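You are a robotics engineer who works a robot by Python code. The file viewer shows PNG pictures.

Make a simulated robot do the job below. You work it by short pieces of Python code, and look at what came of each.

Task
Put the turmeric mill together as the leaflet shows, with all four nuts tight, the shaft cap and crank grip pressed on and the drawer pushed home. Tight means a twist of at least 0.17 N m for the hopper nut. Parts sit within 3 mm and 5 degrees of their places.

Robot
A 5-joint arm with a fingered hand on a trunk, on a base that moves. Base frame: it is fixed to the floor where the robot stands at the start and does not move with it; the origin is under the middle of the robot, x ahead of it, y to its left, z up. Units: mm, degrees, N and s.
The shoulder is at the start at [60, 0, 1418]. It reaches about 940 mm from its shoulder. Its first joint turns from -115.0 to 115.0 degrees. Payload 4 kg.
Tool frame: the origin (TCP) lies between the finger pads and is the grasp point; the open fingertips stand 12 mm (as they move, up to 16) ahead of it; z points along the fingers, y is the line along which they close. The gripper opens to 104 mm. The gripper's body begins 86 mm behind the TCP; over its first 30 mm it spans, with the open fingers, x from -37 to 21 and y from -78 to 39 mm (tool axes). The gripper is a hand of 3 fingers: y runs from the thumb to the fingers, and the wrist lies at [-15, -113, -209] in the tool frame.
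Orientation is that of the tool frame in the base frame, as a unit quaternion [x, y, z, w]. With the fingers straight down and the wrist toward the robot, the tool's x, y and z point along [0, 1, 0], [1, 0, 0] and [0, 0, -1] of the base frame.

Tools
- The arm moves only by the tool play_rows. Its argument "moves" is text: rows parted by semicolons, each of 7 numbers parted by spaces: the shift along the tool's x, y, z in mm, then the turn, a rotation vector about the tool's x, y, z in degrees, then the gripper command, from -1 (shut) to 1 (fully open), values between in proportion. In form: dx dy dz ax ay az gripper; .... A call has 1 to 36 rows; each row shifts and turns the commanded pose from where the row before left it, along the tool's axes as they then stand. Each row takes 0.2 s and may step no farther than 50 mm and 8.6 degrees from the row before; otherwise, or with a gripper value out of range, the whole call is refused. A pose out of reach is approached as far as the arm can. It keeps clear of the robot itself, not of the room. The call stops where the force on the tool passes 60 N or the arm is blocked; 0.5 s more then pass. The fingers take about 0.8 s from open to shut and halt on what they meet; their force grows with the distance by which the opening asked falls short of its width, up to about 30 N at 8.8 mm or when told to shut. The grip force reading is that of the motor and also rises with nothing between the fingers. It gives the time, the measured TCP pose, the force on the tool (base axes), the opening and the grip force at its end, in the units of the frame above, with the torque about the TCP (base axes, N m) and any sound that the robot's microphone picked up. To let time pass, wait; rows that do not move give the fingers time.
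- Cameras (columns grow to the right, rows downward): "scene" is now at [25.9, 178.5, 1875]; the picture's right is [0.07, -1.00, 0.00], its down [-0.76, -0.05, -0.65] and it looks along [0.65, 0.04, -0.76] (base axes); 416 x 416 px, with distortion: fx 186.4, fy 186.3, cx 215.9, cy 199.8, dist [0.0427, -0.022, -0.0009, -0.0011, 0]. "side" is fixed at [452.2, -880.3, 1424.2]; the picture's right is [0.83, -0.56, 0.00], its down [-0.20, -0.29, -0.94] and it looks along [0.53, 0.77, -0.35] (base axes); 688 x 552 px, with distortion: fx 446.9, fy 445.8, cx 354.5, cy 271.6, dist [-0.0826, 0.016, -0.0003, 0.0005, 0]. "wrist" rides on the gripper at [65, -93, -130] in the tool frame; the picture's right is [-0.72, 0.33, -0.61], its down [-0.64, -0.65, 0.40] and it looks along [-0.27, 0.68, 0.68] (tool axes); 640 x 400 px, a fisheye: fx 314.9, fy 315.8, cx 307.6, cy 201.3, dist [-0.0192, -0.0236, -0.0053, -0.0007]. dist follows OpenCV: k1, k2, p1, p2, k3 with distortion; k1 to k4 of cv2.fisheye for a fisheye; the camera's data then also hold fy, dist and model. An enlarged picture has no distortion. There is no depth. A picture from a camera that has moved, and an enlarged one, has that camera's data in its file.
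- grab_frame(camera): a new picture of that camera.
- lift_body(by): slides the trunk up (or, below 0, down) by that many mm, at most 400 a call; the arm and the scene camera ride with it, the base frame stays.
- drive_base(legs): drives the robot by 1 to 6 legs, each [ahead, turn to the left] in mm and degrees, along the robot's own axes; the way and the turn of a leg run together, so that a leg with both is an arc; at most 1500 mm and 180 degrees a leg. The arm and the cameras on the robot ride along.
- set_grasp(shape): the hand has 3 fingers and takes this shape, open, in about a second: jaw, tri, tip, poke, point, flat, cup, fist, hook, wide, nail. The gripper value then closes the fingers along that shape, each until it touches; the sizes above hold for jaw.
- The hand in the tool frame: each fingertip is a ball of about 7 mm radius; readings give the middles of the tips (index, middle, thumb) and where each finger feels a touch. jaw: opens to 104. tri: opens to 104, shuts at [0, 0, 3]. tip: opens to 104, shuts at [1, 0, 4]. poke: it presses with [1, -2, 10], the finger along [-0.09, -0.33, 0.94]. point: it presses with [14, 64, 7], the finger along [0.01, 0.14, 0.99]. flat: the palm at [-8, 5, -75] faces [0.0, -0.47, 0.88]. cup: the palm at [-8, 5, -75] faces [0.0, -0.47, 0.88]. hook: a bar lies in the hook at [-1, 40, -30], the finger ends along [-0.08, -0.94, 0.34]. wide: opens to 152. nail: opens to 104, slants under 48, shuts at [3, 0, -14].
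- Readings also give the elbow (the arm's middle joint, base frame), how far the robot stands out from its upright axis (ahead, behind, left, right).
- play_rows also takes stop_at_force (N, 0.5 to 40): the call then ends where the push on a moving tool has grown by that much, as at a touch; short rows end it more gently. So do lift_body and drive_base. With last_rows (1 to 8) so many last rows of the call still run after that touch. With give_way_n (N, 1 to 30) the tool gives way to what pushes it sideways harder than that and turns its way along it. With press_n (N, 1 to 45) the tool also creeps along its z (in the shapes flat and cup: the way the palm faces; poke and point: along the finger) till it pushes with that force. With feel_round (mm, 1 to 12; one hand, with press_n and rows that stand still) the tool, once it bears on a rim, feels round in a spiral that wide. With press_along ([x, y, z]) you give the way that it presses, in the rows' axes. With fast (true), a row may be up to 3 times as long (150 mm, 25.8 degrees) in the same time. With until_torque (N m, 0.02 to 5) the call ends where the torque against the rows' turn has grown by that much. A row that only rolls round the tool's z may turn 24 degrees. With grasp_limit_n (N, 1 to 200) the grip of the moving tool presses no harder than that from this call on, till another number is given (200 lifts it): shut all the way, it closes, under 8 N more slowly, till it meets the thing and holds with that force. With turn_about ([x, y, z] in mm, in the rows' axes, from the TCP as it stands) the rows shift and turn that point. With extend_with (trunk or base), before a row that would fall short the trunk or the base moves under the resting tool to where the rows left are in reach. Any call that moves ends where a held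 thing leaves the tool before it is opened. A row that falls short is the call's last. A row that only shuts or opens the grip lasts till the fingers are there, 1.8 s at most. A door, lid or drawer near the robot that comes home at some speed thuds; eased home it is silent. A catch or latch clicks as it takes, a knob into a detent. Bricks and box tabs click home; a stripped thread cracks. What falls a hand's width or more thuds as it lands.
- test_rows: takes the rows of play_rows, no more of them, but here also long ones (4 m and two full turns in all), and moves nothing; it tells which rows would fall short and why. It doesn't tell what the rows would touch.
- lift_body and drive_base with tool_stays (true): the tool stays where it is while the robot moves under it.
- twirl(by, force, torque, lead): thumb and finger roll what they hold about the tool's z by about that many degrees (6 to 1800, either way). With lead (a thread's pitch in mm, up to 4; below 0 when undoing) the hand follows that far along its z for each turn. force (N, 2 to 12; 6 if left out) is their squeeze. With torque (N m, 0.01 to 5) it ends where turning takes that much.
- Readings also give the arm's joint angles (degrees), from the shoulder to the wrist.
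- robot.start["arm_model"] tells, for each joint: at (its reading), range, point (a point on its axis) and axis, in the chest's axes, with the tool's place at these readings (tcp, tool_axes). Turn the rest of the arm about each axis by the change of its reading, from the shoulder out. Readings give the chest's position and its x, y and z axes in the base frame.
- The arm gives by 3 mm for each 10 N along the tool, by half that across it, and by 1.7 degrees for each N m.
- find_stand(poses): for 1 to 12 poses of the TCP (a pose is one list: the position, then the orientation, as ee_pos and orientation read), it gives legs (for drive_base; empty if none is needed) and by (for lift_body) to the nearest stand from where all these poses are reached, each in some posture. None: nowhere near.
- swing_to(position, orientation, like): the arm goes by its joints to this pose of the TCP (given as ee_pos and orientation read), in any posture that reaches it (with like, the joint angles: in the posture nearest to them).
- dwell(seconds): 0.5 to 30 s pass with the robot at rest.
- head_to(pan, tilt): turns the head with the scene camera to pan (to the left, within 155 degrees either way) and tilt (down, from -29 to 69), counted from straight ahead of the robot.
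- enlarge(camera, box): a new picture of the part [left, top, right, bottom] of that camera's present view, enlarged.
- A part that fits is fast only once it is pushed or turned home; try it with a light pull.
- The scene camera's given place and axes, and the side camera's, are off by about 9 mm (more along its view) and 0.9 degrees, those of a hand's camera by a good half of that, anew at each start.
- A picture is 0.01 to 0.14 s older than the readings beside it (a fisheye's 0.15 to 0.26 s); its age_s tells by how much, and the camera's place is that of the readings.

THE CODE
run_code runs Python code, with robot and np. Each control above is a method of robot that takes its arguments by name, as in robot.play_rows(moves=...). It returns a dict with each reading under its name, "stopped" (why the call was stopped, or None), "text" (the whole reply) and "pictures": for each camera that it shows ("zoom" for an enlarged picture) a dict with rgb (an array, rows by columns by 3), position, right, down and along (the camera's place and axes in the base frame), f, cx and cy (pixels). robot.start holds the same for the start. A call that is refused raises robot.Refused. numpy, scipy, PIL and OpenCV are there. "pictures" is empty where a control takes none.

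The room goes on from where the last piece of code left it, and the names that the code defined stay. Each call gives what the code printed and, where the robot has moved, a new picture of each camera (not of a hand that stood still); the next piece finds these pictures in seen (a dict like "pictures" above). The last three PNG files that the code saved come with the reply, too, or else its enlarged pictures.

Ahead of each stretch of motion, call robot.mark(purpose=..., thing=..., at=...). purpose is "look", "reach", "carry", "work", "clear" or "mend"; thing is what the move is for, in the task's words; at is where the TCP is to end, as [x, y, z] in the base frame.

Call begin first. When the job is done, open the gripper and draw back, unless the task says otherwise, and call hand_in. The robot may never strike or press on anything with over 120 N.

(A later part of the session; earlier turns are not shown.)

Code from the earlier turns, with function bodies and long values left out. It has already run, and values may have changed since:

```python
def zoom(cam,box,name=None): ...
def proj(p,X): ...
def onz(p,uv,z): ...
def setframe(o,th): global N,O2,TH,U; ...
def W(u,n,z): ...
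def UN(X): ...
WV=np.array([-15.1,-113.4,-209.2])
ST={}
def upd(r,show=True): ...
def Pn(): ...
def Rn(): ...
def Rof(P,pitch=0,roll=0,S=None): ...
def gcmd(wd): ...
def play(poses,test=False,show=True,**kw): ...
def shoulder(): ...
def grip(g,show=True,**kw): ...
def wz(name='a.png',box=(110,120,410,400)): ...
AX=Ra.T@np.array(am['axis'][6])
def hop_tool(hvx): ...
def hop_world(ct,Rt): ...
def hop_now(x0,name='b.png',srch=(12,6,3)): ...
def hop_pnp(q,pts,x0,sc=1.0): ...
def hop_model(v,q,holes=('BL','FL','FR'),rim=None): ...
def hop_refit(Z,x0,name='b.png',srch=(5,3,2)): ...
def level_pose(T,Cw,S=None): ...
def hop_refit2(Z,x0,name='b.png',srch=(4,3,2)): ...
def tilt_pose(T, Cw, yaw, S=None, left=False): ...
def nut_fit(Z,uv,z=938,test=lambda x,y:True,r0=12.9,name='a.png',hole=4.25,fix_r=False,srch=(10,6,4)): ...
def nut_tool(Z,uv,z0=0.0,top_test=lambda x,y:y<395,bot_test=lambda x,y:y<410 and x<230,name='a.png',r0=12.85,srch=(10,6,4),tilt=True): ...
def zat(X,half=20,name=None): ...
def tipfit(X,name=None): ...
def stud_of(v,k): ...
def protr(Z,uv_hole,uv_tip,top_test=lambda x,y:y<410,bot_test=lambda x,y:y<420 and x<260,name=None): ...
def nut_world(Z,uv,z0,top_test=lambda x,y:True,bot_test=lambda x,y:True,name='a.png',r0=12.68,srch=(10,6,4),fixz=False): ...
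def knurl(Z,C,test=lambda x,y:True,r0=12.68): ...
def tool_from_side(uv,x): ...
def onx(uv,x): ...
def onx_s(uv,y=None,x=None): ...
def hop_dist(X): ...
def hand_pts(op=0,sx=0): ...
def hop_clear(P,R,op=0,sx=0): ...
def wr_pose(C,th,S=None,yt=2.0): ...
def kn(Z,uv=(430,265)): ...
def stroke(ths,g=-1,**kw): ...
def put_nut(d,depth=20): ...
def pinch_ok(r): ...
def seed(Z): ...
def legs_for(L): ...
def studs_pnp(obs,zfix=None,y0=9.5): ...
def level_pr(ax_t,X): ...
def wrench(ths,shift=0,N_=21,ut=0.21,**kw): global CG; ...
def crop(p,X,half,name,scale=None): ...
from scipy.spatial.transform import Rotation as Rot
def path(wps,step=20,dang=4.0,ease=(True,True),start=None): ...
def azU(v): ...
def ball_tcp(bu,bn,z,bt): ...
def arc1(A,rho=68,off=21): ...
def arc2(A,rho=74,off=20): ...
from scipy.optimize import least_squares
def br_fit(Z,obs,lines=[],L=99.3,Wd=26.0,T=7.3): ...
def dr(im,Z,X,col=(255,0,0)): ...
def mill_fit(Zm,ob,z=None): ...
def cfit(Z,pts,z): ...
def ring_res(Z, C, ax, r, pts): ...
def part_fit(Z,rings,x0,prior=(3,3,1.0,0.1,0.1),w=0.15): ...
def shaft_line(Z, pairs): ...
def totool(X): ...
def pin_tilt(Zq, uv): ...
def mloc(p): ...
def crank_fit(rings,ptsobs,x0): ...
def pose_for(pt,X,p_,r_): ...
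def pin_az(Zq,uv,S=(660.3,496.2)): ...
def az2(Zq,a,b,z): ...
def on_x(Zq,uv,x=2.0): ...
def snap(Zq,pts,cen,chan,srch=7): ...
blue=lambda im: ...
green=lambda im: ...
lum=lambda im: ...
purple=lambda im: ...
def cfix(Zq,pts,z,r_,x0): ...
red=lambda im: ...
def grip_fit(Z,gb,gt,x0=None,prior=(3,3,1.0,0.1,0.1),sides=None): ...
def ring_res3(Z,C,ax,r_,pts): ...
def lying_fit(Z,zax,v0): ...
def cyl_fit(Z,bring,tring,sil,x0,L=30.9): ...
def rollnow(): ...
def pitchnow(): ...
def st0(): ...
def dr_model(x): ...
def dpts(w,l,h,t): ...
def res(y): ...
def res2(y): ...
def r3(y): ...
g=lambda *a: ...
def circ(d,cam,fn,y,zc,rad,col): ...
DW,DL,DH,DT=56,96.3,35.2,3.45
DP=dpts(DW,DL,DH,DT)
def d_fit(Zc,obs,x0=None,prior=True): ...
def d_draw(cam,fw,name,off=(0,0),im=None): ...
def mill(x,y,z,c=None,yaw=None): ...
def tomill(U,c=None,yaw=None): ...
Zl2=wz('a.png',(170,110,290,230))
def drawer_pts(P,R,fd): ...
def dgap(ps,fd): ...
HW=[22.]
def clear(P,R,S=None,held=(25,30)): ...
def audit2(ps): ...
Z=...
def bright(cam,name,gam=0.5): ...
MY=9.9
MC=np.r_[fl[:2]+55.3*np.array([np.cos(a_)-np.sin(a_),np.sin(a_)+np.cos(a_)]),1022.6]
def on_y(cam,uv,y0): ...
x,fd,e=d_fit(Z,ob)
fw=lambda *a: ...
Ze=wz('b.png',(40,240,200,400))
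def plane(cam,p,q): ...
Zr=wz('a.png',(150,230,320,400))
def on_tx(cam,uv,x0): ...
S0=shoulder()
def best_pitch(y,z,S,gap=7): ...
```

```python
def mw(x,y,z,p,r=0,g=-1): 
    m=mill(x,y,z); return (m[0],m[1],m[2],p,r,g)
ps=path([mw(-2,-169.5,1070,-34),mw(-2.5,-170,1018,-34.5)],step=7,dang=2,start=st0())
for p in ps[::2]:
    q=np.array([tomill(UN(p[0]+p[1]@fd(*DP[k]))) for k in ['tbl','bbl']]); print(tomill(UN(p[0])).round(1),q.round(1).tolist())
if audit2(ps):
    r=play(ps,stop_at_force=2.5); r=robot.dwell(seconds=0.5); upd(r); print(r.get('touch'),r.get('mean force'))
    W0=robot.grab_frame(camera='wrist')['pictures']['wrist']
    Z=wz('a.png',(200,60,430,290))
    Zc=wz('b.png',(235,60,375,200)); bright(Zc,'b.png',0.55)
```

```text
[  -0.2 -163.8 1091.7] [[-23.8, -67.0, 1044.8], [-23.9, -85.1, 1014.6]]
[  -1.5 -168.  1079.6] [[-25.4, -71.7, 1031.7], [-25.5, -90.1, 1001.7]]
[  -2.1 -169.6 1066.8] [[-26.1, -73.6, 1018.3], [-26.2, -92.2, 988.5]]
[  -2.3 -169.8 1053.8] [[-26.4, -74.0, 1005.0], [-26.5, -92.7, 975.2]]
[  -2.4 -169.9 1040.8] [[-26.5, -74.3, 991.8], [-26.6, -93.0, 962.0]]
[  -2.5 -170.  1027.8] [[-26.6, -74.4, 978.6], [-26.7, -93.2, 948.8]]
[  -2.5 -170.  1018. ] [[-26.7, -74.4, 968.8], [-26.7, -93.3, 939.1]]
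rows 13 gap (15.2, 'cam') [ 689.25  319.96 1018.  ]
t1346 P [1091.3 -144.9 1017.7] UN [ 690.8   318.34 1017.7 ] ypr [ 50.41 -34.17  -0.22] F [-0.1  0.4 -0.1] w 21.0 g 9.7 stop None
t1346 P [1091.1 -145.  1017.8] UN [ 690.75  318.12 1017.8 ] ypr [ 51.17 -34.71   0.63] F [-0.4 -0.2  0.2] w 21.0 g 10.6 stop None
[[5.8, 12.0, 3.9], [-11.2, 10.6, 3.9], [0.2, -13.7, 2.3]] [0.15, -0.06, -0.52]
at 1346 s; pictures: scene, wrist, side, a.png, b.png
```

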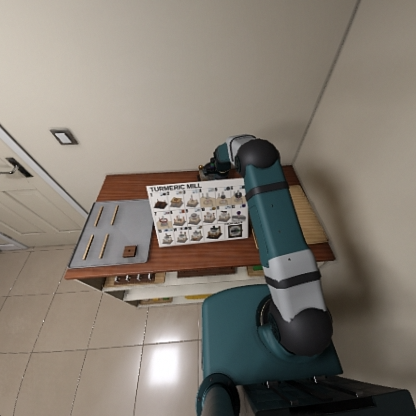

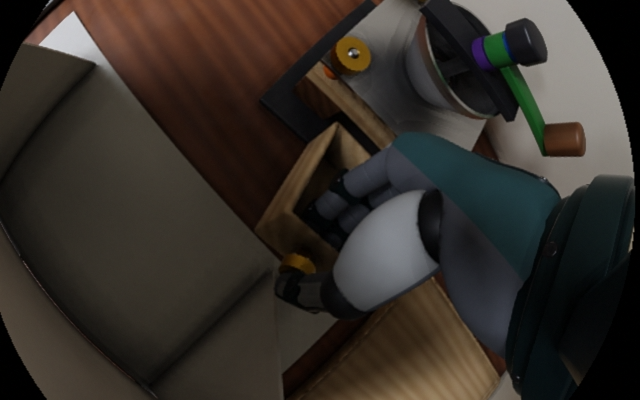

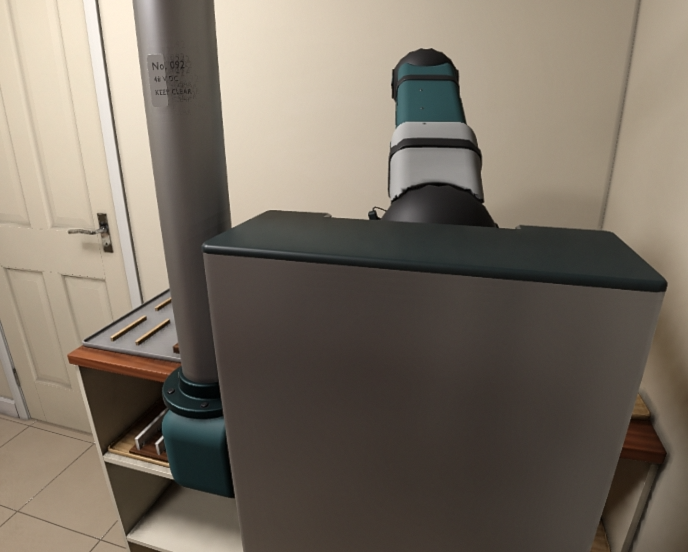

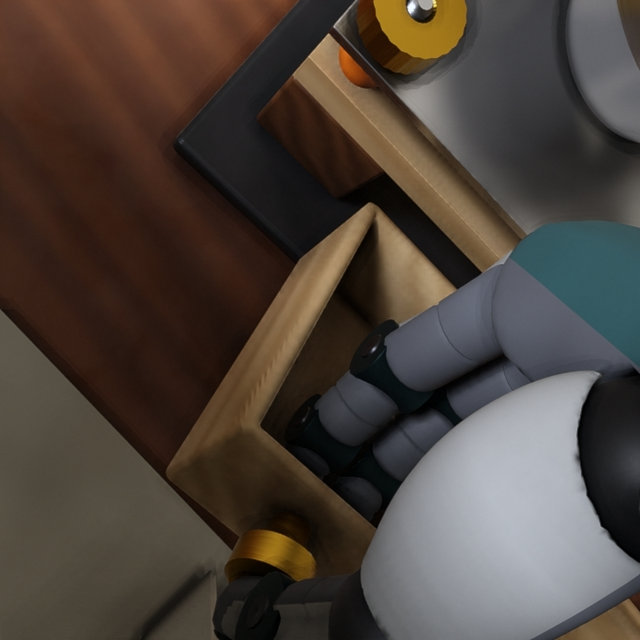

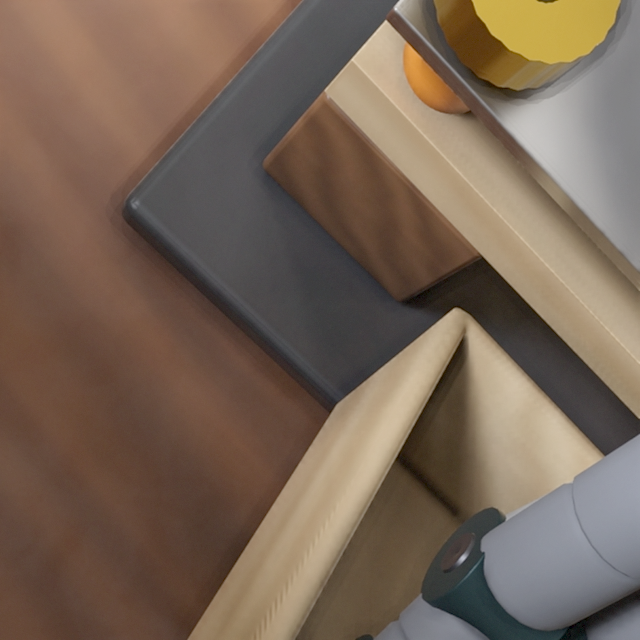

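```python
Zn=wz('c.png',(320,20,390,90))
MP={'blk':(-66.1,-63.7,929),'slot':(-27.6,-63.6,929),'slott':(-27.8,-63.7,968),'blkt':(-66.2,-63.7,968.2),'deckt':(-66.3,-63.7,981.8),'foot':(-79.1,-87.4,929)}
def m_fit(cam,obs,free_z=True):
    def rs(y):
        return np.concatenate([np.array(proj(cam,W(*(mill(*MP[k],c=y[:2],yaw=y[2])+np.array([0,0,y[3]])))))-np.array(v) for k,v in obs.items()]+[[y[3]*(0.05 if free_z else 50),(y[2]-9.9)*1.0]])
    s=least_squares(rs,[MC[0],MC[1],MY,0]); return s.x,s.fun
om={'blk':(261,165),'slot':(402,302),'slott':(482,257),'blkt':(324,91),'deckt':(353,60),'foot':(133,207)}
for fz in (True,False):
    mx,e=m_fit(Zc,om,fz); print(mx,e)
ob={'tfl':(241,425),'bfl':(165,474),'ifl':(258,425),'tbl':(371,201),'ibl':(376,215),'bbl':(297,261)}
x,fd,e=d_fit(Z,ob); print(x,e)
P,R=Z['T']; fw=lambda *a: P+R@fd(*a)
for fz in (True,False):
    mx,e=m_fit(Zc,om,fz)
    print([ (k,(tomill(UN(fw(*DP[k])),mx[:2],mx[2])-np.array([0,0,mx[3]])).round(1).tolist()) for k in ['tfl','tbl','bbl','tbr']], 'TCP',tomill(UN(P),mx[:2],mx[2]))
```

```text
[660.34 487.33  10.34  -1.87] [ 0.46  0.47  0.59  1.21  1.83 -0.96 -0.19  1.25 -2.58  0.34  0.36 -2.38 -0.09  0.44]
[660.37 486.48  10.38  -0.  ] [-0.06  0.47  1.21  2.13  3.25 -0.3  -0.25  0.6  -2.39 -0.66 -1.16 -1.96 -0.09  0.48]
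[-0.47 12.83 23.75 -1.85  0.06  0.16] [ 0.43 -0.34 -3.96  3.14  1.65 -1.13  0.13 -0.69 -0.04 -0.47  1.55  0.45  5.74  0.95  0.03]
[('tfl', [-27.7, -155.3, 1022.4]), ('tbl', [-26.2, -74.5, 970.1]), ('bbl', [-26.6, -93.6, 940.5]), ('tbr', [29.7, -75.5, 970.1])] TCP [  -0.46 -171.91 1017.8 ]
[('tfl', [-27.7, -154.4, 1020.5]), ('tbl', [-26.2, -73.6, 968.2]), ('bbl', [-26.5, -92.7, 938.6]), ('tbr', [29.8, -74.7, 968.2])] TCP [  -0.46 -171.07 1017.8 ]
at 1346 s; pictures: c.png
```

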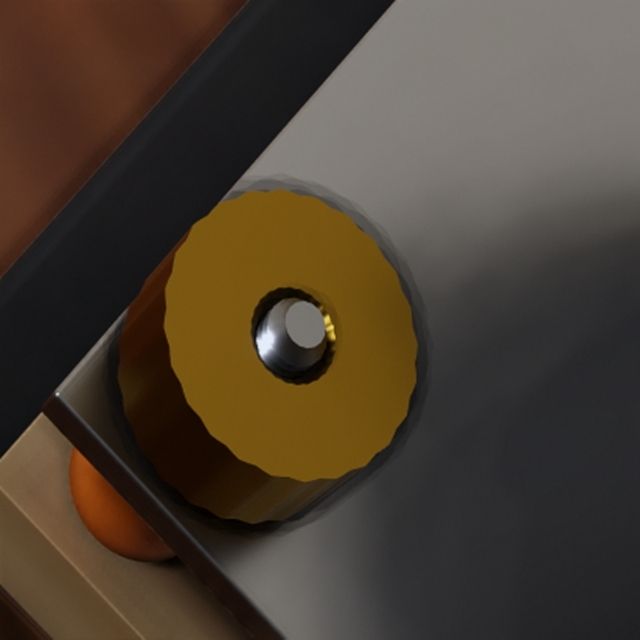

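```python
MC=np.array([660.35,486.9,1022.6]); MY=10.35; ZF=928.0
Bt=fd(0,DL,0); Tt=fd(0,DL,DH); print(Bt,Tt)
def by_B(xb,yb,zb,p,r=0):
    X=pose_for(Bt,W(*mill(xb,yb,zb)),p,r); u=UN(X); return (u[0],u[1],u[2],p,r,-1)
xb=tomill(UN(Pn()+Rn()@Bt))[0]; print('xb',xb)
ps=path([by_B(xb,-91,933.5,-34.2),by_B(xb,-82,931.5,-31.5),by_B(xb,-73,930.5,-28.2),by_B(xb,-67,929.5,-25.5)],step=4,dang=1.2,start=st0())
for p in ps:
    q=np.array([tomill(UN(p[0]+p[1]@v)) for v in [Tt,Bt]]); print(tomill(UN(p[0])).round(1),q.round(1).tolist(),clear(p[0],p[1]),round(azU(p[1][:,1]),1))
if audit2(ps):
    r=play(ps,stop_at_force=3); r=robot.dwell(seconds=0.5); upd(r); print(r.get('touch'),r.get('mean force'))
    W0=robot.grab_frame(camera='wrist')['pictures']['wrist']
    Z=wz('a.png',(200,60,430,290))
    Zc=wz('b.png',(245,55,385,195)); bright(Zc,'b.png',0.55)
```

```text
[ -0.75 109.08  20.64] [ -0.78 107.94 -14.54]
xb 1.468108758759218
[  -0.4 -171.  1015.9] [[1.9, -74.0, 966.5], [1.6, -93.1, 936.9]] (14.1, 'cam') 99.4
[  -0.4 -169.9 1012.5] [[1.8, -72.5, 963.6], [1.5, -91.4, 933.9]] (13.7, 'cam') 99.5
[  -0.5 -168.2 1009.9] [[1.8, -70.2, 962.3], [1.5, -88.8, 932.3]] (13.4, 'cam') 99.5
[  -0.5 -166.4 1008.2] [[1.8, -67.7, 962.1], [1.5, -85.8, 931.8]] (12.6, 'cam') 99.5
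[  -0.5 -164.7 1006.6] [[1.8, -65.3, 962.1], [1.5, -82.8, 931.6]] (11.8, 'cam') 99.5
[  -0.5 -163.1 1004.9] [[1.8, -63.0, 962.0], [1.5, -80.1, 931.2]] (11.0, 'cam') 99.5
[  -0.5 -161.6 1003.2] [[1.7, -60.8, 962.0], [1.5, -77.4, 930.9]] (10.2, 'cam') 99.5
[  -0.5 -160.3 1001.5] [[1.7, -58.8, 962.1], [1.5, -74.8, 930.7]] (9.5, 'cam') 99.5
[  -0.5 -159.   999.8] [[1.7, -56.9, 962.0], [1.5, -72.4, 930.4]] (9.0, 'cam') 99.5
[  -0.5 -158.   997.9] [[1.7, -55.2, 961.9], [1.5, -70.1, 930.1]] (8.8, 'cam') 99.5
[  -0.6 -157.   996.1] [[1.7, -53.6, 961.8], [1.5, -68.0, 929.7]] (8.8, 'cam') 99.5
[  -0.6 -156.5  995.1] [[1.7, -52.9, 961.7], [1.5, -67.0, 929.5]] (8.5, 'cam') 99.5
rows 12 gap (8.5, 'cam') [687.92 332.8  995.09]
t1349 P [1101.6 -132.2  995.1] UN [687.99 334.45 995.1 ] ypr [ 50.9  -25.16   0.31] F [-0.3  0.6  0.1] w 22.4 g 9.9 stop None
t1350 P [1101.7 -132.1  995.3] UN [687.98 334.59 995.3 ] ypr [ 50.9  -25.16   0.31] F [-0.3  0.1  0. ] w 22.4 g 9.9 stop None
[[5.7, 11.7, 4.2], [-10.7, 12.3, 3.5], [0.2, -11.9, 1.6]] [0.2, -0.06, -0.1]
at 1350 s; pictures: scene, wrist, side, a.png, b.png
```

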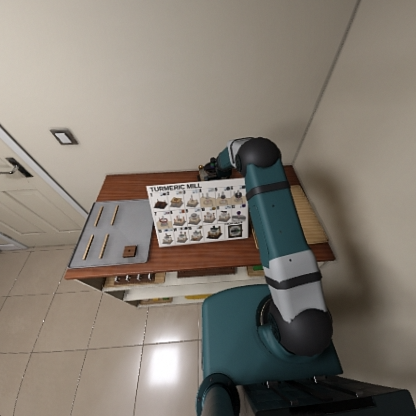

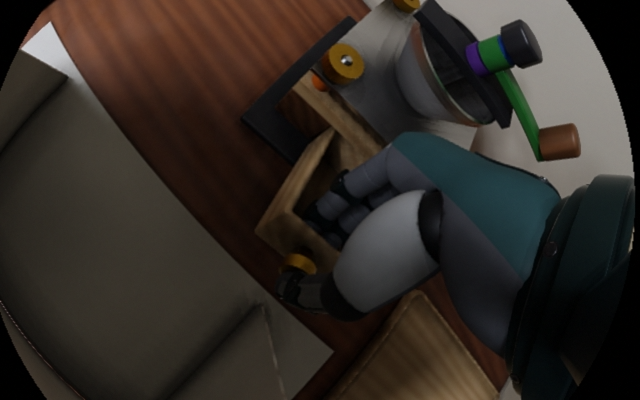

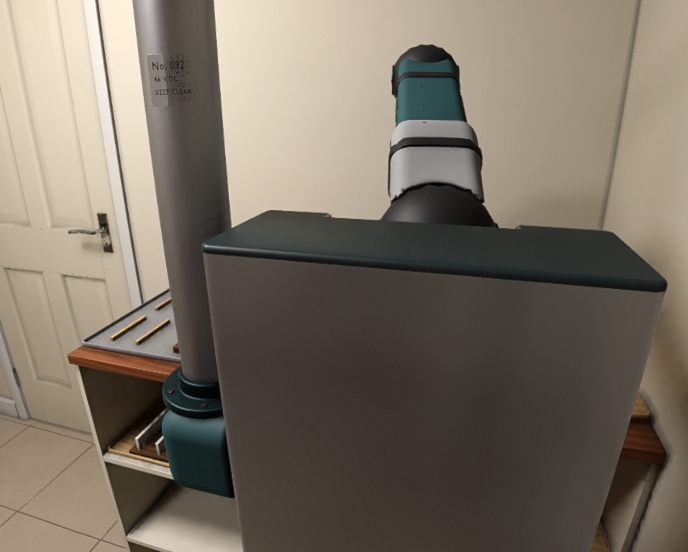

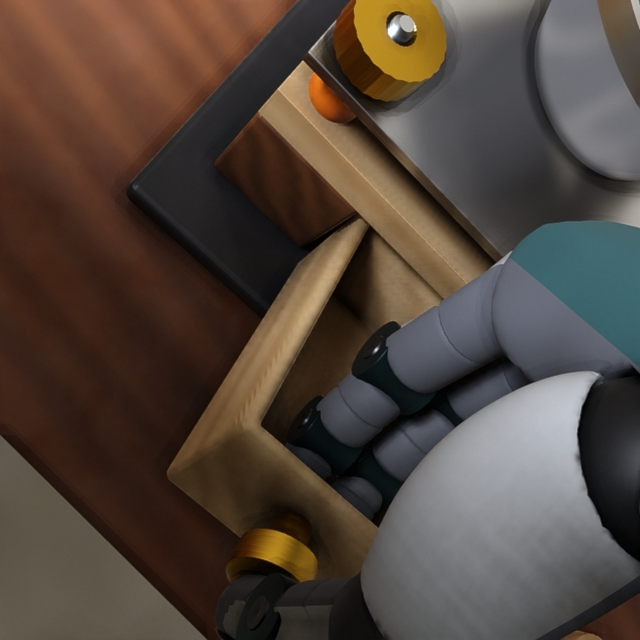

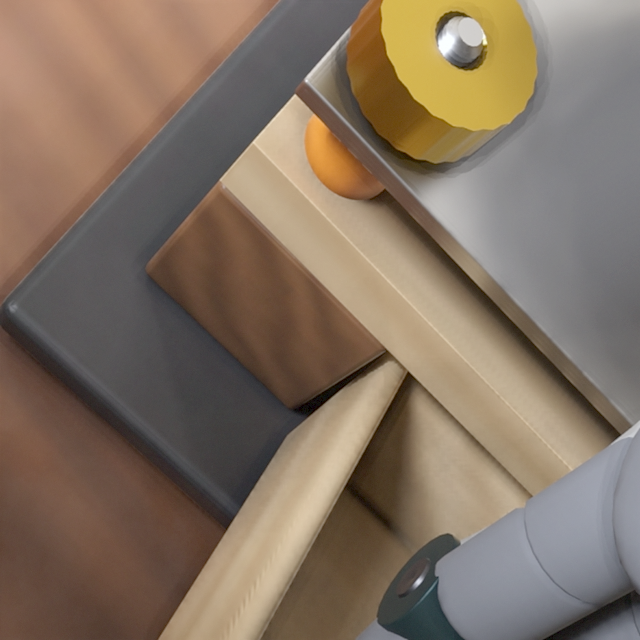

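```python
HW[0]=24
ps=path([mw(-0.6,-155,986,-24.5),mw(-0.6,-154.5,976,-24.0)],step=2.5,dang=1.2,start=st0())
if audit2(ps):
    r=play(ps,stop_at_force=5,grasp_limit_n=6); r=robot.dwell(seconds=0.5); upd(r); print(r.get('touch'),r['fingertips'],r.get('mean force'))
    W0=robot.grab_frame(camera='wrist')['pictures']['wrist']
    Z=wz('a.png',(200,60,450,310)); bright(Z,'a.png',0.65)
    Zc=wz('b.png',(245,45,385,185)); bright(Zc,'b.png',0.55)
```

```text
rows 9 gap (8.5, 'wrist') [687.52 334.81 976.  ]
t1352 P [1100.1 -131.5  976.8] UN [686.48 333.78 976.8 ] ypr [ 50.76 -24.15   0.2 ] F [-0.5  0.4  0.8] w 21.0 g 5.6 stop None
t1352 P [1101.  -132.   976.2] UN [687.44 334.13 976.2 ] ypr [ 50.47 -24.01  -0.11] F [ 0.1 -0.5  1. ] w 21.1 g 6.0 stop None
[[6.1, 11.4, 4.6], [-10.4, 10.6, 3.2], [0.4, -13.6, 1.8]] [[5.7, 16.5, 4.3], [-9.8, 16.0, 3.5], [-0.4, -20.2, 2.7]] [0.04, -0.45, 0.85]
at 1352 s; pictures: scene, wrist, side, a.png, b.png
```

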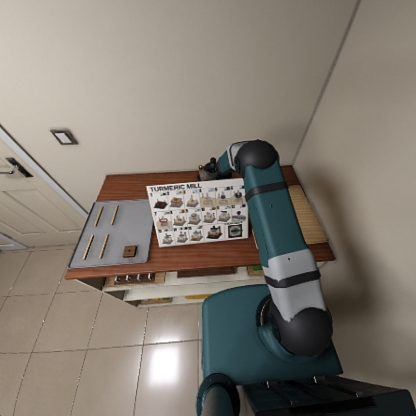

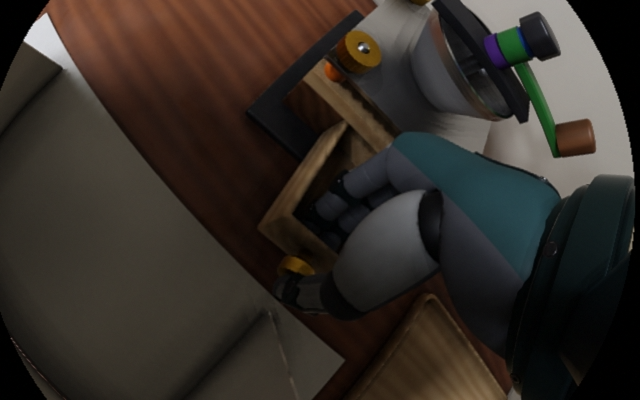

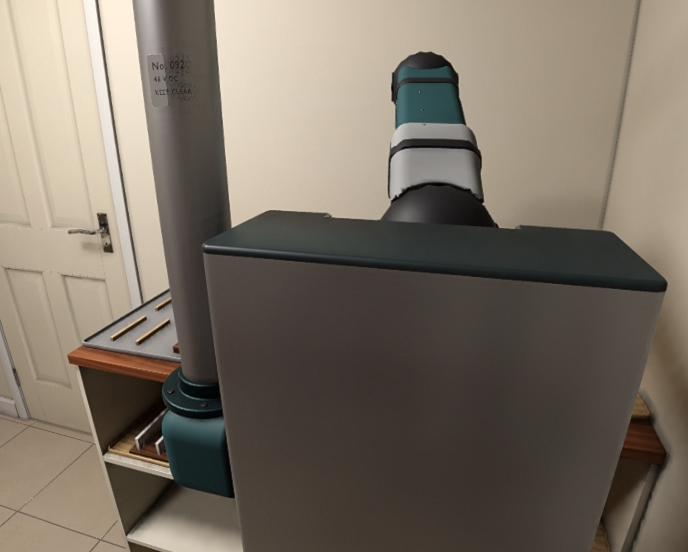

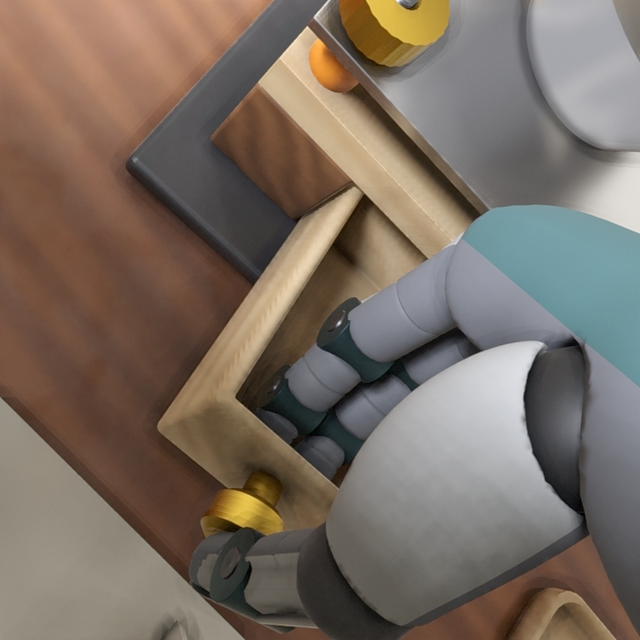

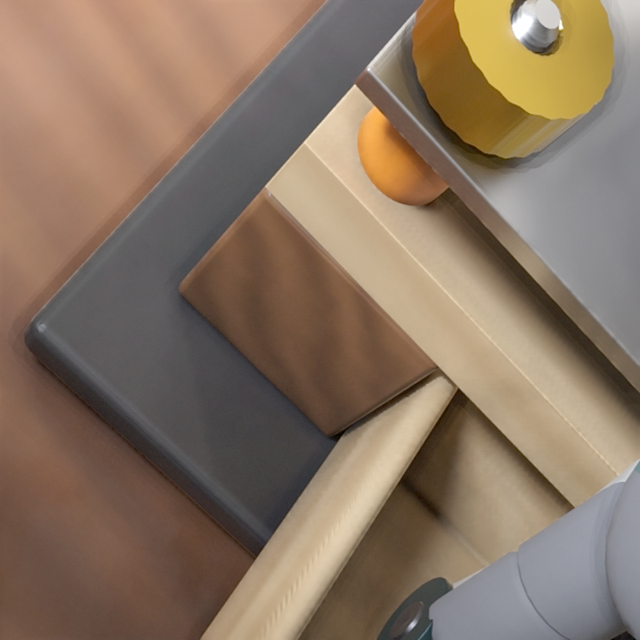

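```python
om={'blk':(178,291),'slot':(329,438),'slott':(438,368),'blkt':(265,187),'deckt':(305,142),'foot':(36,327)}
mx,e=m_fit(Zc,om); print(mx,e)
def dm_fit(items,mx,x0,show=True):
    # drawer pose in mill frame: front-bottom centre (x,y,z), tilt (nose down +), yaw
    def fn(x):
        M=Rot.from_euler('zx',[0,0]).as_matrix(); M=Rot.from_euler('z',x[4],degrees=True).as_matrix()@Rot.from_euler('x',-x[3],degrees=True).as_matrix()
        return lambda *a: W(*(mill(*(x[:3]+M@np.array(a,float)),c=mx[:2],yaw=mx[2])+np.array([0,0,mx[3]]))), M
    def rs(x):
        f,M=fn(x); out=[]
        for cam,k,v in items:
            if isinstance(k,str): out+=list(np.array(proj(cam,f(*DP[k])))-np.array(v))
            else:
                a=np.array(proj(cam,f(*DP[k[0]]))); b=np.array(proj(cam,f(*DP[k[1]]))); d=(b-a)/np.linalg.norm(b-a); q=np.array(v)-a; out.append(d[0]*q[1]-d[1]*q[0])
        out.append(((x[:3]+M@np.array([0,DL,0]))[2]-929)*2)
        return out
    s=least_squares(rs,x0); f,M=fn(s.x)
    if show: print('front',s.x.round(1),'back',(s.x[:3]+M@np.array([0,DL,0])).round(1),s.fun.round(1))
    return s.x,f
xx,f=dm_fit([(Z,'tfl',(216,396)),(Z,'bfl',(156,425)),(Z,'ifl',(235,397)),(Zc,('ifl','ibl'),(459,389)),(Zc,('bfl','bbl'),(341,437))],mx,[1,-155,950,13,0])
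P,R=Z['T']; print('knob in tool',R.T@(f(*DP['knob'])-P),'TCP',tomill(UN(P),mx[:2],mx[2]))
d_draw(Z,f,'a.png',im=bright(Z,None,0.65))
```

```text
[662.08 488.85   9.89  -1.49] [-2.78 -0.2  -0.38  1.26  1.27 -0.38  0.18  0.49 -0.67 -0.2   2.23 -0.86 -0.07 -0.01]
front [   1.2 -151.7  948.3   11.5   -0.5] back [  1.9 -57.4 929.1] [ 0.4  1.2  0.1  0.3 -0.6 -1.5  0.4 -0.5  0.1]
knob in tool [-2.74 -6.46 10.91] TCP [  -1.6  -156.78  976.2 ]
at 1352 s; pictures: a.png
```

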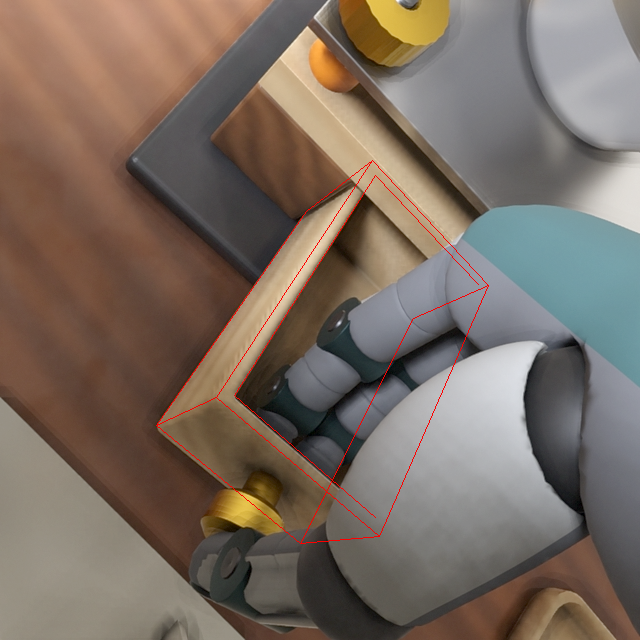

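```python
MC=np.array([662.08,488.85,1022.6]); MY=9.89
ps=path([mw(-1.5,-152,973.3,-23),mw(-1.3,-144.5,970,-21.6),mw(-1.2,-133.5,966.3,-19.8)],step=3,dang=1.2,start=st0())
for p in ps: print(tomill(UN(p[0])).round(1),clear(p[0],p[1]))
if audit2(ps):
    r=play(ps,stop_at_force=4); r=robot.dwell(seconds=0.5); upd(r); print(r.get('touch'),r['fingertips'],r.get('mean force'))
    W0=robot.grab_frame(camera='wrist')['pictures']['wrist']
    Z=wz('a.png',(200,60,450,310)); bright(Z,'a.png',0.65)
    Zc=wz('b.png',(235,60,375,200)); bright(Zc,'b.png',0.55)
```

```text
[  -1.6 -155.7  975.5] (8.0, 'wrist')
[  -1.5 -153.6  974.2] (8.0, 'wrist')
[  -1.5 -151.4  973. ] (8.1, 'wrist')
[  -1.4 -149.1  971.9] (8.4, 'wrist')
[  -1.4 -146.8  970.9] (8.7, 'wrist')
[  -1.3 -144.4  970. ] (9.1, 'wrist')
[  -1.3 -142.1  969.1] (9.5, 'wrist')
[  -1.2 -139.6  968.2] (10.0, 'wrist')
[  -1.2 -137.2  967.4] (10.5, 'wrist')
[  -1.2 -134.7  966.7] (11.0, 'wrist')
[  -1.2 -133.5  966.3] (11.4, 'wrist')
rows 11 gap (8.0, 'wrist') [687.28 335.15 975.51]
t1355 P [1115.9 -113.   966.6] UN [682.9  357.84 966.6 ] ypr [ 50.42 -19.99  -0.48] F [-0.9 -1.  -0.2] w 21.1 g 5.8 stop None
t1355 P [1115.8 -113.   966.4] UN [682.84 357.77 966.4 ] ypr [ 50.42 -19.99  -0.48] F [-0.4 -1.7 -1.5] w 21.1 g 6.1 stop None
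[[6.3, 10.2, 4.5], [-9.3, 11.2, 5.1], [-0.5, -14.1, 1.5]] [[5.7, 16.5, 4.3], [-10.1, 17.1, 3.2], [-0.4, -20.2, 2.7]] [-0.93, -0.83, -0.63]
at 1355 s; pictures: scene, wrist, side, a.png, b.png
```

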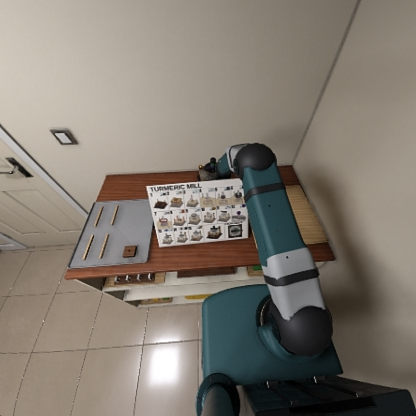

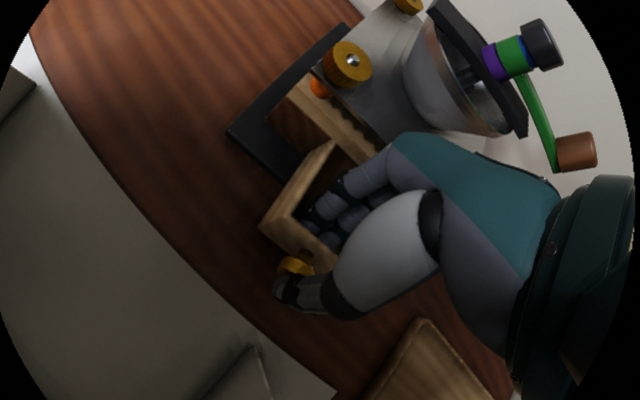

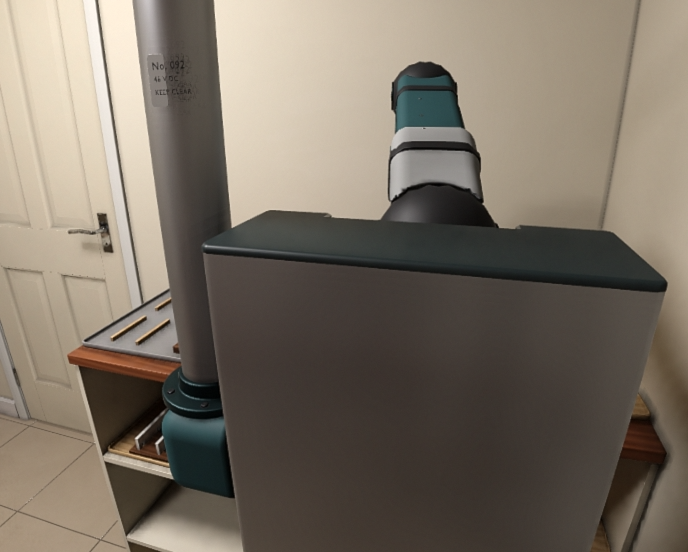

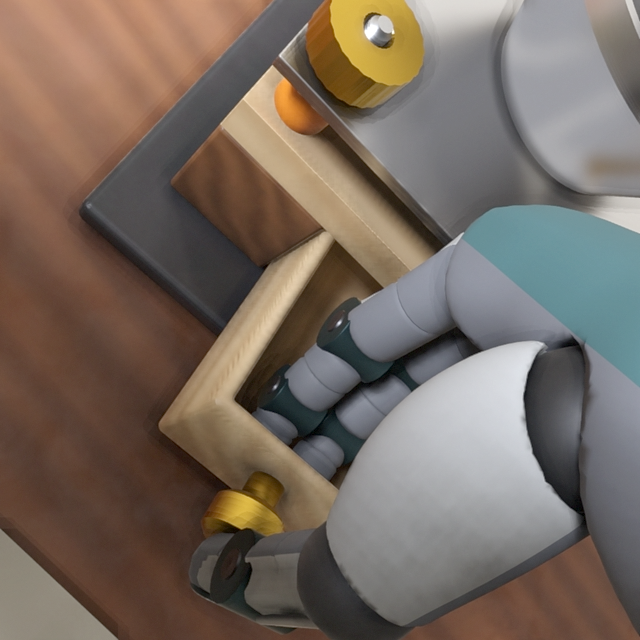

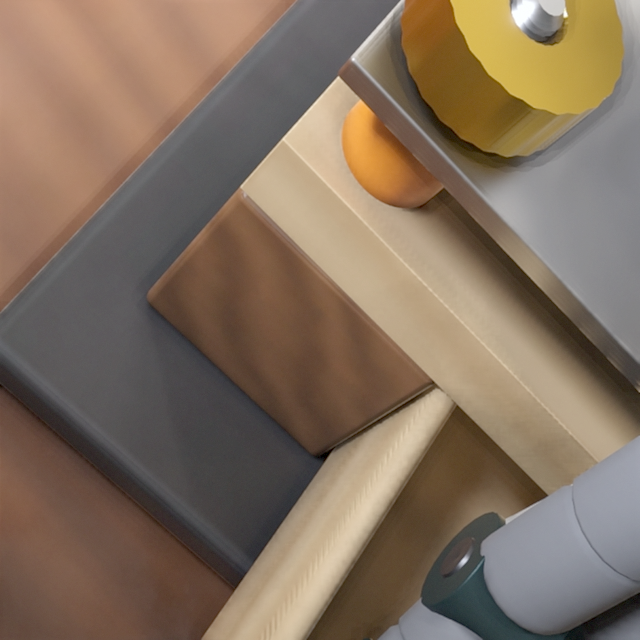

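```python
# rib edge from the earlier picture
def on_u(cam,uv,u0):
    A=UN(onz(cam,uv,900)); Bq=UN(onz(cam,uv,1100)); t=(u0-A[0])/(Bq[0]-A[0]); return A+t*(Bq-A)
f0=UN(onz(Zr,(430,92),923)); print(f0)
for p in [(415,230),(395,410),(376,580)]: print(on_u(Zr,p,f0[0]+1.5))
e1=on_u(Zr,(376,580),f0[0]+1.5)
RIB=np.array([W(*(f0+(e1-f0)*t+np.array([0,-b,0]))) for t in np.linspace(0,1.25,60) for b in (0,10,20,40)])
def hand_sph(w):
    h=w/2+7; S=[]
    def seg(a,b,ra,rb,n=5):
        for t in np.linspace(0,1,n): S.append((np.array(a)*(1-t)+np.array(b)*t,ra*(1-t)+rb*t))
    for xs in [(6,6.5,8,13),(-11,-12,-14,-18)]:
        pts=[(xs[0],h,4),(xs[1],h+5,-13),(xs[2],h*0.6+22,-30),(xs[3],31,-75)]; rr=[7.5,9.5,10,11]
        for i in range(3): seg(pts[i],pts[i+1],rr[i],rr[i+1])
    pts=[(0,-h,3),(0,-h*0.9-13,-22),(0,-h*0.5-28,-52),(0,-38,-92)]; rr=[7.5,11,11.5,17]
    for i in range(3): seg(pts[i],pts[i+1],rr[i],rr[i+1])
    seg((-3,15,-85),WV+AX*105,26,28); seg((70,-103,-138),(20,-80,-150),18,18)
    return S
def boxd(q,lo,hi): 
    d=np.maximum(np.maximum(np.array(lo)-q,q-np.array(hi)),0); return np.linalg.norm(d)
def cyld(q,c,r,zt): return np.hypot(max(np.hypot(q[0]-c[0],q[1]-c[1])-r,0),max(q[2]-zt,0))
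def obst(P,R,w,yf):
    out={}
    for c,r in hand_sph(w):
        X=P+R@c; q=tomill(UN(X))
        d={'rib':np.linalg.norm(RIB-X,axis=1).min()-2,'body':boxd(q,(-67,-65,900),(68,65,1005)),'foot':boxd(q,(-81,-88,900),(83,88,929)),'table':q[2]-923,
           'nut':min(cyld(q,(s*55.5,-55.5),11,1022) for s in (-1,1)),'hopper':cyld(q,(0,0),43,1060),'cap':cyld(q,(0,0),14,1108),'grip':cyld(q,(79,0),11,1108),
           'wall':boxd(q,(-27,yf,925),(30,yf+4,964)),'sides':min(boxd(q,(-27,yf,925),(-23,-60,964)),boxd(q,(26,yf,925),(30,-60,964))),'knob':np.hypot(max(np.hypot(q[0]-1.5,q[2]-946)-10.5,0),max(yf-19.5-q[1],q[1]-yf,0))}
        for k,v in d.items(): out[k]=min(out.get(k,999),v-r)
    return out
def report(ps,yf,ws=None):
    for p in ps:
        w=max(0,(p[2]+1)/2*104); HW[0]=w; o=obst(p[0],p[1],w,yf); ks=sorted(o,key=o.get)[:3]
        print(tomill(UN(p[0])).round(0),'w%.0f'%w,clear(p[0],p[1]),[(k,round(o[k])) for k in ks])
# sign of roll
X=W(*mill(0,-160,952)); print('roll +90: x axis az',azU(Rof(X,-37,90)[:,0]))
IT=np.array([6,7,4.])
def by_I(x,y,z,p,r,g=-1):
    u=UN(pose_for(IT,W(*mill(x,y,z)),p,r)); return (u[0],u[1],u[2],p,r,g)
g30=gcmd(31)
s0=np.r_[mw(-1.2,-133.5,960,-20,0,g30)]
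ps=path([mw(-1.2,-135,985,-21,0,g30),mw(-2,-150,996,-28,30,gcmd(16)),by_I(2,-163,980,-38,75),by_I(2,-162,947,-41,88)],step=12,dang=7,start=s0)
report(ps,-130)
```

```text
[718.85 303.9  923.  ]
[ 720.35  277.02 1015.29]
[ 720.35  259.06 1080.41]
[ 720.35  249.31 1115.69]
roll +90: x axis az 97.3833139548906
[  -1. -134.  966.] w31 (12.3, 'wrist') [('wall', 5), ('sides', 6), ('knob', 8)]
[  -1. -134.  977.] w31 (16.4, 'wrist') [('wall', 4), ('sides', 9), ('body', 11)]
[  -1. -136.  988.] w30 (21.3, 'wrist') [('wall', 7), ('sides', 12), ('body', 15)]
[  -1. -139.  991.] w27 (23.2, 'wrist') [('wall', 8), ('sides', 14), ('knob', 18)]
[  -2. -142.  994.] w24 (23.6, 'wrist') [('wall', 10), ('sides', 15), ('knob', 19)]
[  -2. -145.  995.] w21 (23.2, 'wrist') [('wall', 12), ('sides', 16), ('knob', 20)]
[  -2. -148.  996.] w18 (22.3, 'wrist') [('wall', 14), ('sides', 19), ('knob', 21)]
[  -2. -151.  996.] w15 (21.1, 'wrist') [('wall', 16), ('knob', 22), ('sides', 22)]
[  -2. -154.  996.] w13 (19.3, 'wrist') [('wall', 18), ('knob', 22), ('sides', 25)]
[  -2. -157.  995.] w10 (17.0, 'wrist') [('wall', 20), ('knob', 22), ('sides', 28)]
[  -1. -160.  994.] w7 (14.6, 'wrist') [('knob', 22), ('wall', 23), ('sides', 28)]
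[  -1. -164.  993.] w5 (12.0, 'wrist') [('knob', 22), ('wall', 25), ('sides', 28)]
[  -0. -166.  992.] w2 (9.6, 'wrist') [('knob', 22), ('rib', 27), ('wall', 28)]
[   0. -169.  990.] w1 (7.9, 'wrist') [('knob', 21), ('rib', 23), ('wall', 29)]
[   0. -169.  987.] w0 (7.7, 'wrist') [('knob', 19), ('rib', 20), ('wall', 29)]
[  -0. -169.  980.] w0 (8.7, 'wrist') [('knob', 13), ('rib', 17), ('wall', 26)]
[  -0. -169.  970.] w0 (10.1, 'wrist') [('knob', 7), ('rib', 14), ('wall', 22)]
[  -1. -168.  960.] w0 (12.2, 'wrist') [('knob', 4), ('rib', 11), ('wall', 20)]
[  -1. -167.  955.] w0 (8.3, 'fore') [('knob', 3), ('rib', 10), ('table', 16)]
at 1355 s; pictures: none, as the robot has not moved
```

```python
HW[0]=26
ps=path([mw(-1.2,-133,959,-20.3)],step=2,dang=1.2,start=st0())
if audit2(ps):
    r=play(ps,stop_at_force=4,grasp_limit_n=3); print(r.get('touch'),r['fingertips'])
    robot.mark(purpose='clear', thing='drawer', at=[float(v) for v in W(*mill(-1.2,-136,988))])
    r=grip(gcmd(30)); print(r.get('heard'))
    r=robot.dwell(seconds=0.5); upd(r); print(r.get('touch'),r['fingertips'],r.get('mean force'),r.get('heard'))
    W0=robot.grab_frame(camera='wrist')['pictures']['wrist']
    Z=wz('a.png',(200,60,450,310)); bright(Z,'a.png',0.65)
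```

```text
rows 5 gap (10.8, 'fore') [683.74 357.62 959.  ]
t1357 P [1115.9 -114.2  959. ] UN [683.81 357.05 959.  ] ypr [ 50.58 -19.84   0.23] F [-0.2  0.1  0.6] w 22.2 g 2.9 stop None
[[6.5, 12.1, 5.2], [-11.1, 12.0, 5.7], [1.4, -15.8, 1.0]] [[6.3, 16.6, 3.6], [-11.0, 16.9, 3.6], [0.5, -20.7, 2.2]]
t1358 P [1115.8 -114.4  958.7] UN [683.89 356.85 958.7 ] ypr [ 50.96 -19.99   0.53] F [0.1 0.5 0.2] w 30.2 g 0.0 stop None
tips [[5.5, 20.9, 3.5], [-10.7, 22.0, 4.4], [-0.3, -22.7, 3.4]] touch None
None
t1358 P [1115.8 -114.4  958.7] UN [683.89 356.85 958.7 ] ypr [ 50.96 -19.99   0.53] F [ 0.  -0.6  0.5] w 28.6 g 0.1 stop None
None [[5.5, 21.9, 3.6], [-10.7, 22.0, 4.4], [-0.3, -22.7, 3.4]] [-0.31, -0.13, -0.1] None
at 1358 s; pictures: scene, wrist, side, a.png
```

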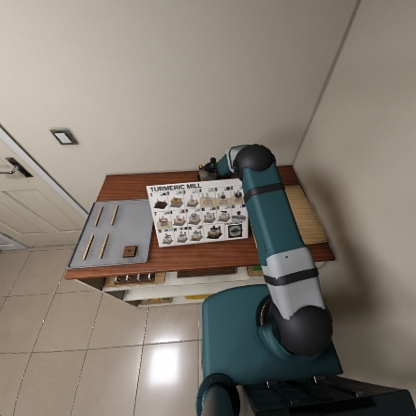

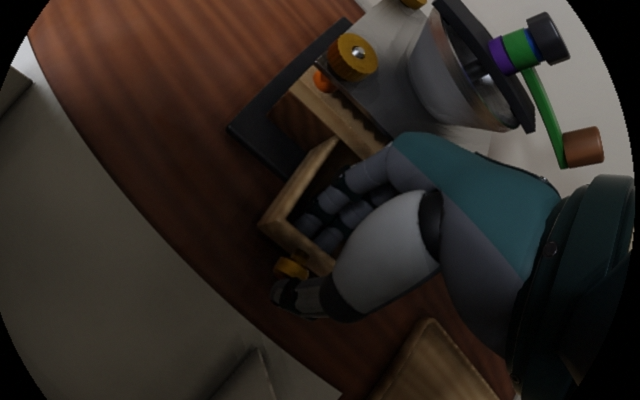

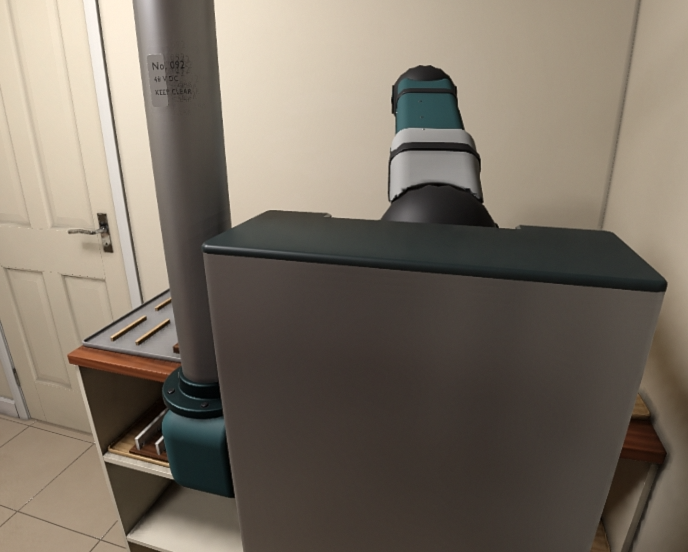

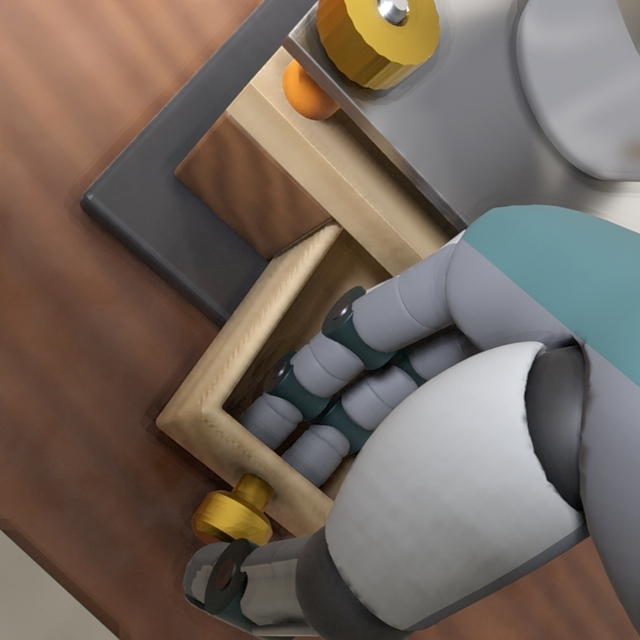

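```python
om={'blk':(174,174),'slot':(265,261),'slott':(333,221),'blkt':(227,109),'deckt':(250,81),'foot':(89,202)}
mx,e=m_fit(Z,om); print(mx,e)
def dm_fit2(items,mx,x0,con):
    def fn(x):
        M=Rot.from_euler('z',x[4],degrees=True).as_matrix()@Rot.from_euler('x',-x[3],degrees=True).as_matrix()
        return lambda *a: W(*(mill(*(x[:3]+M@np.array(a,float)),c=mx[:2],yaw=mx[2])+np.array([0,0,mx[3]]))), M
    def rs(x):
        f,M=fn(x); out=[]
        for cam,k,v in items:
            if isinstance(k,str): out+=list(np.array(proj(cam,f(*DP[k])))-np.array(v))
            else:
                a=np.array(proj(cam,f(*DP[k[0]]))); b=np.array(proj(cam,f(*DP[k[1]]))); d=(b-a)/np.linalg.norm(b-a); q=np.array(v)-a; out.append(d[0]*q[1]-d[1]*q[0])
        out+=con(x,M); return out
    s=least_squares(rs,x0); f,M=fn(s.x); print('front',s.x.round(1),'back',(s.x[:3]+M@np.array([0,DL,0])).round(1),s.fun.round(1)); return s.x,f
xx,f=dm_fit2([(Z,'tfl',(204,406)),(Z,'bfl',(155,423)),(Z,'ifl',(223,407)),(Z,('ifl','ibl'),(343,229)),(Z,('bfl','bbl'),(270,260))],mx,[1,-130,925,-3,0],lambda x,M:[((x[:3]+M@np.array([0,-87-x[1],0]))[2]-929)*2,x[4]])
K=tomill(UN(f(*DP['knob']))); print('knob',K,'front',tomill(UN(f(0,0,18))))
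d_draw(Z,f,'a.png',im=bright(Z,None,0.65))
ps=path([mw(-1.2,-134.5,985,-21,0,gcmd(30)),mw(-2,-149,995,-28,30,gcmd(16)),by_I(K[0]+1,-163,978,-38.5,75),by_I(K[0]+1,K[1]-13,K[2]+1,-41.5,88)],step=12,dang=7,start=st0())
report(ps,tomill(UN(f(0,0,18)))[1])
```

```text
[660.06 488.99  10.22  -0.26] [-1.91  1.16  2.06  1.01  1.87 -2.42 -0.96  2.46 -0.05  1.78 -0.87 -4.33 -0.01  0.32]
front [   1.1 -126.1  929.4    0.6   -0. ] back [  1.2 -29.8 928.4] [ 0.1  1.9 -0.5 -0.4  0.2 -1.7  0.7 -1.   0.  -0. ]
knob [  -0.04 -144.91  947.83] front [  -0.14 -125.42  947.14]
[  -1. -134.  964.] w30 (11.6, 'wrist') [('wall', -1), ('knob', 3), ('sides', 6)]
[  -1. -134.  976.] w30 (15.8, 'wrist') [('wall', -1), ('knob', 7), ('sides', 8)]
[  -1. -135.  987.] w30 (21.5, 'wrist') [('wall', 5), ('sides', 12), ('body', 14)]
[  -1. -138.  991.] w27 (23.9, 'wrist') [('wall', 7), ('sides', 13), ('knob', 16)]
[  -2. -141.  993.] w24 (24.4, 'wrist') [('wall', 9), ('sides', 14), ('knob', 18)]
[  -2. -144.  994.] w21 (24.1, 'wrist') [('wall', 12), ('sides', 16), ('knob', 19)]
[  -2. -147.  995.] w18 (23.2, 'wrist') [('wall', 14), ('sides', 20), ('knob', 20)]
[  -2. -149.  995.] w16 (22.1, 'wrist') [('wall', 16), ('knob', 21), ('sides', 23)]
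[  -2. -153.  995.] w13 (20.5, 'wrist') [('wall', 19), ('knob', 21), ('sides', 26)]
[  -2. -156.  994.] w10 (18.4, 'wrist') [('knob', 21), ('wall', 21), ('sides', 28)]
[  -2. -159.  993.] w8 (16.0, 'wrist') [('knob', 21), ('wall', 24), ('sides', 28)]
[  -1. -163.  992.] w5 (13.6, 'wrist') [('knob', 21), ('wall', 27), ('sides', 28)]
[  -1. -166.  991.] w3 (11.4, 'wrist') [('knob', 22), ('rib', 27), ('wall', 29)]
[  -1. -168.  989.] w1 (9.7, 'wrist') [('knob', 22), ('rib', 24), ('wall', 30)]
[  -1. -169.  986.] w0 (9.3, 'wrist') [('rib', 21), ('knob', 21), ('wall', 31)]
[  -1. -169.  980.] w0 (10.9, 'wrist') [('knob', 16), ('rib', 19), ('wall', 28)]
[  -1. -167.  971.] w0 (13.7, 'wrist') [('knob', 10), ('rib', 17), ('wall', 24)]
[  -2. -165.  962.] w0 (15.2, 'fore') [('knob', 6), ('rib', 15), ('wall', 21)]
[  -2. -163.  957.] w0 (11.7, 'fore') [('knob', 4), ('rib', 15), ('table', 18)]
at 1358 s; pictures: a.png
```

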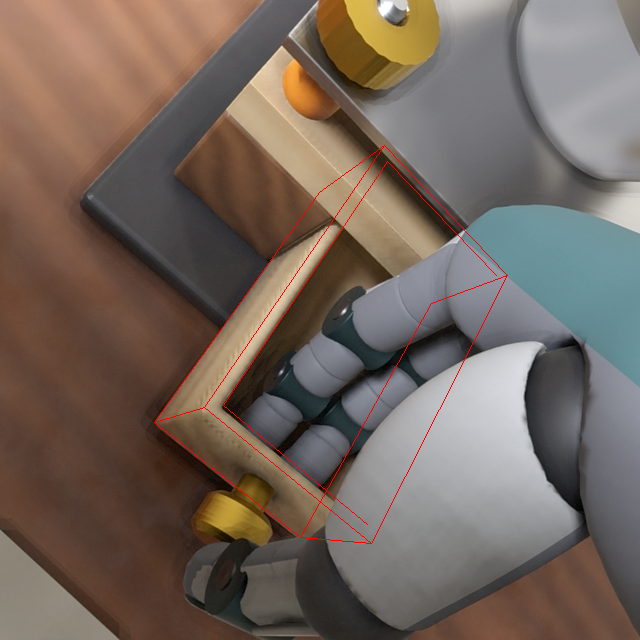

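```python
tp=by_I(0.7,-161,948.5,-41.5,88)
robot.mark(purpose='reach', thing='drawer knob', at=[float(v) for v in W(*tp[:3])])
ps=path([mw(-1.2,-133.5,984,-21,0,gcmd(30)),mw(-2,-149,994,-28,30,gcmd(16)),by_I(0.7,-163,978,-38.5,75),tp],step=12,dang=7,start=st0())
HW[0]=10
if audit2(ps):
    play(ps,test=True)
    r=play(ps,stop_at_force=4); r=robot.dwell(seconds=0.5); upd(r); print(r.get('touch'),r['fingertips'],r.get('mean force'),r['joint angles'])
    W0=robot.grab_frame(camera='wrist')['pictures']['wrist']
    Z=wz('a.png',(120,130,390,400)); bright(Z,'a.png',0.6)
```

```text
rows 18 gap (9.2, 'wrist') [690.03 321.96 986.51]
18 every row is in reach
fingertips at the last pose, as now bent (base frame): [[1109.0, -145.0, 939.0], [1099.0, -158.0, 941.0], [1080.0, -126.0, 968.0]]
t1363 P [1094.1 -138.3  956. ] UN [687.66 324.79 956.  ] ypr [-131.2   -32.17  -91.44] F [0.8 1.  0.5] w 0.2 g 3.4 stop None
t1364 P [1094.6 -139.3  957.1] UN [688.75 324.51 957.1 ] ypr [-131.13  -32.25  -91.62] F [-0.4  0.   0.1] w 0.2 g 3.3 stop None
None [[5.1, 4.8, 4.5], [-10.4, 2.9, 3.0], [-0.8, -6.8, 3.1]] [-0.15, -0.18, 0.07] [-7.1, 61.0, 0.0, 77.6, 0.0, 46.1, 88.2]
at 1364 s; pictures: scene, wrist, side, a.png
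```

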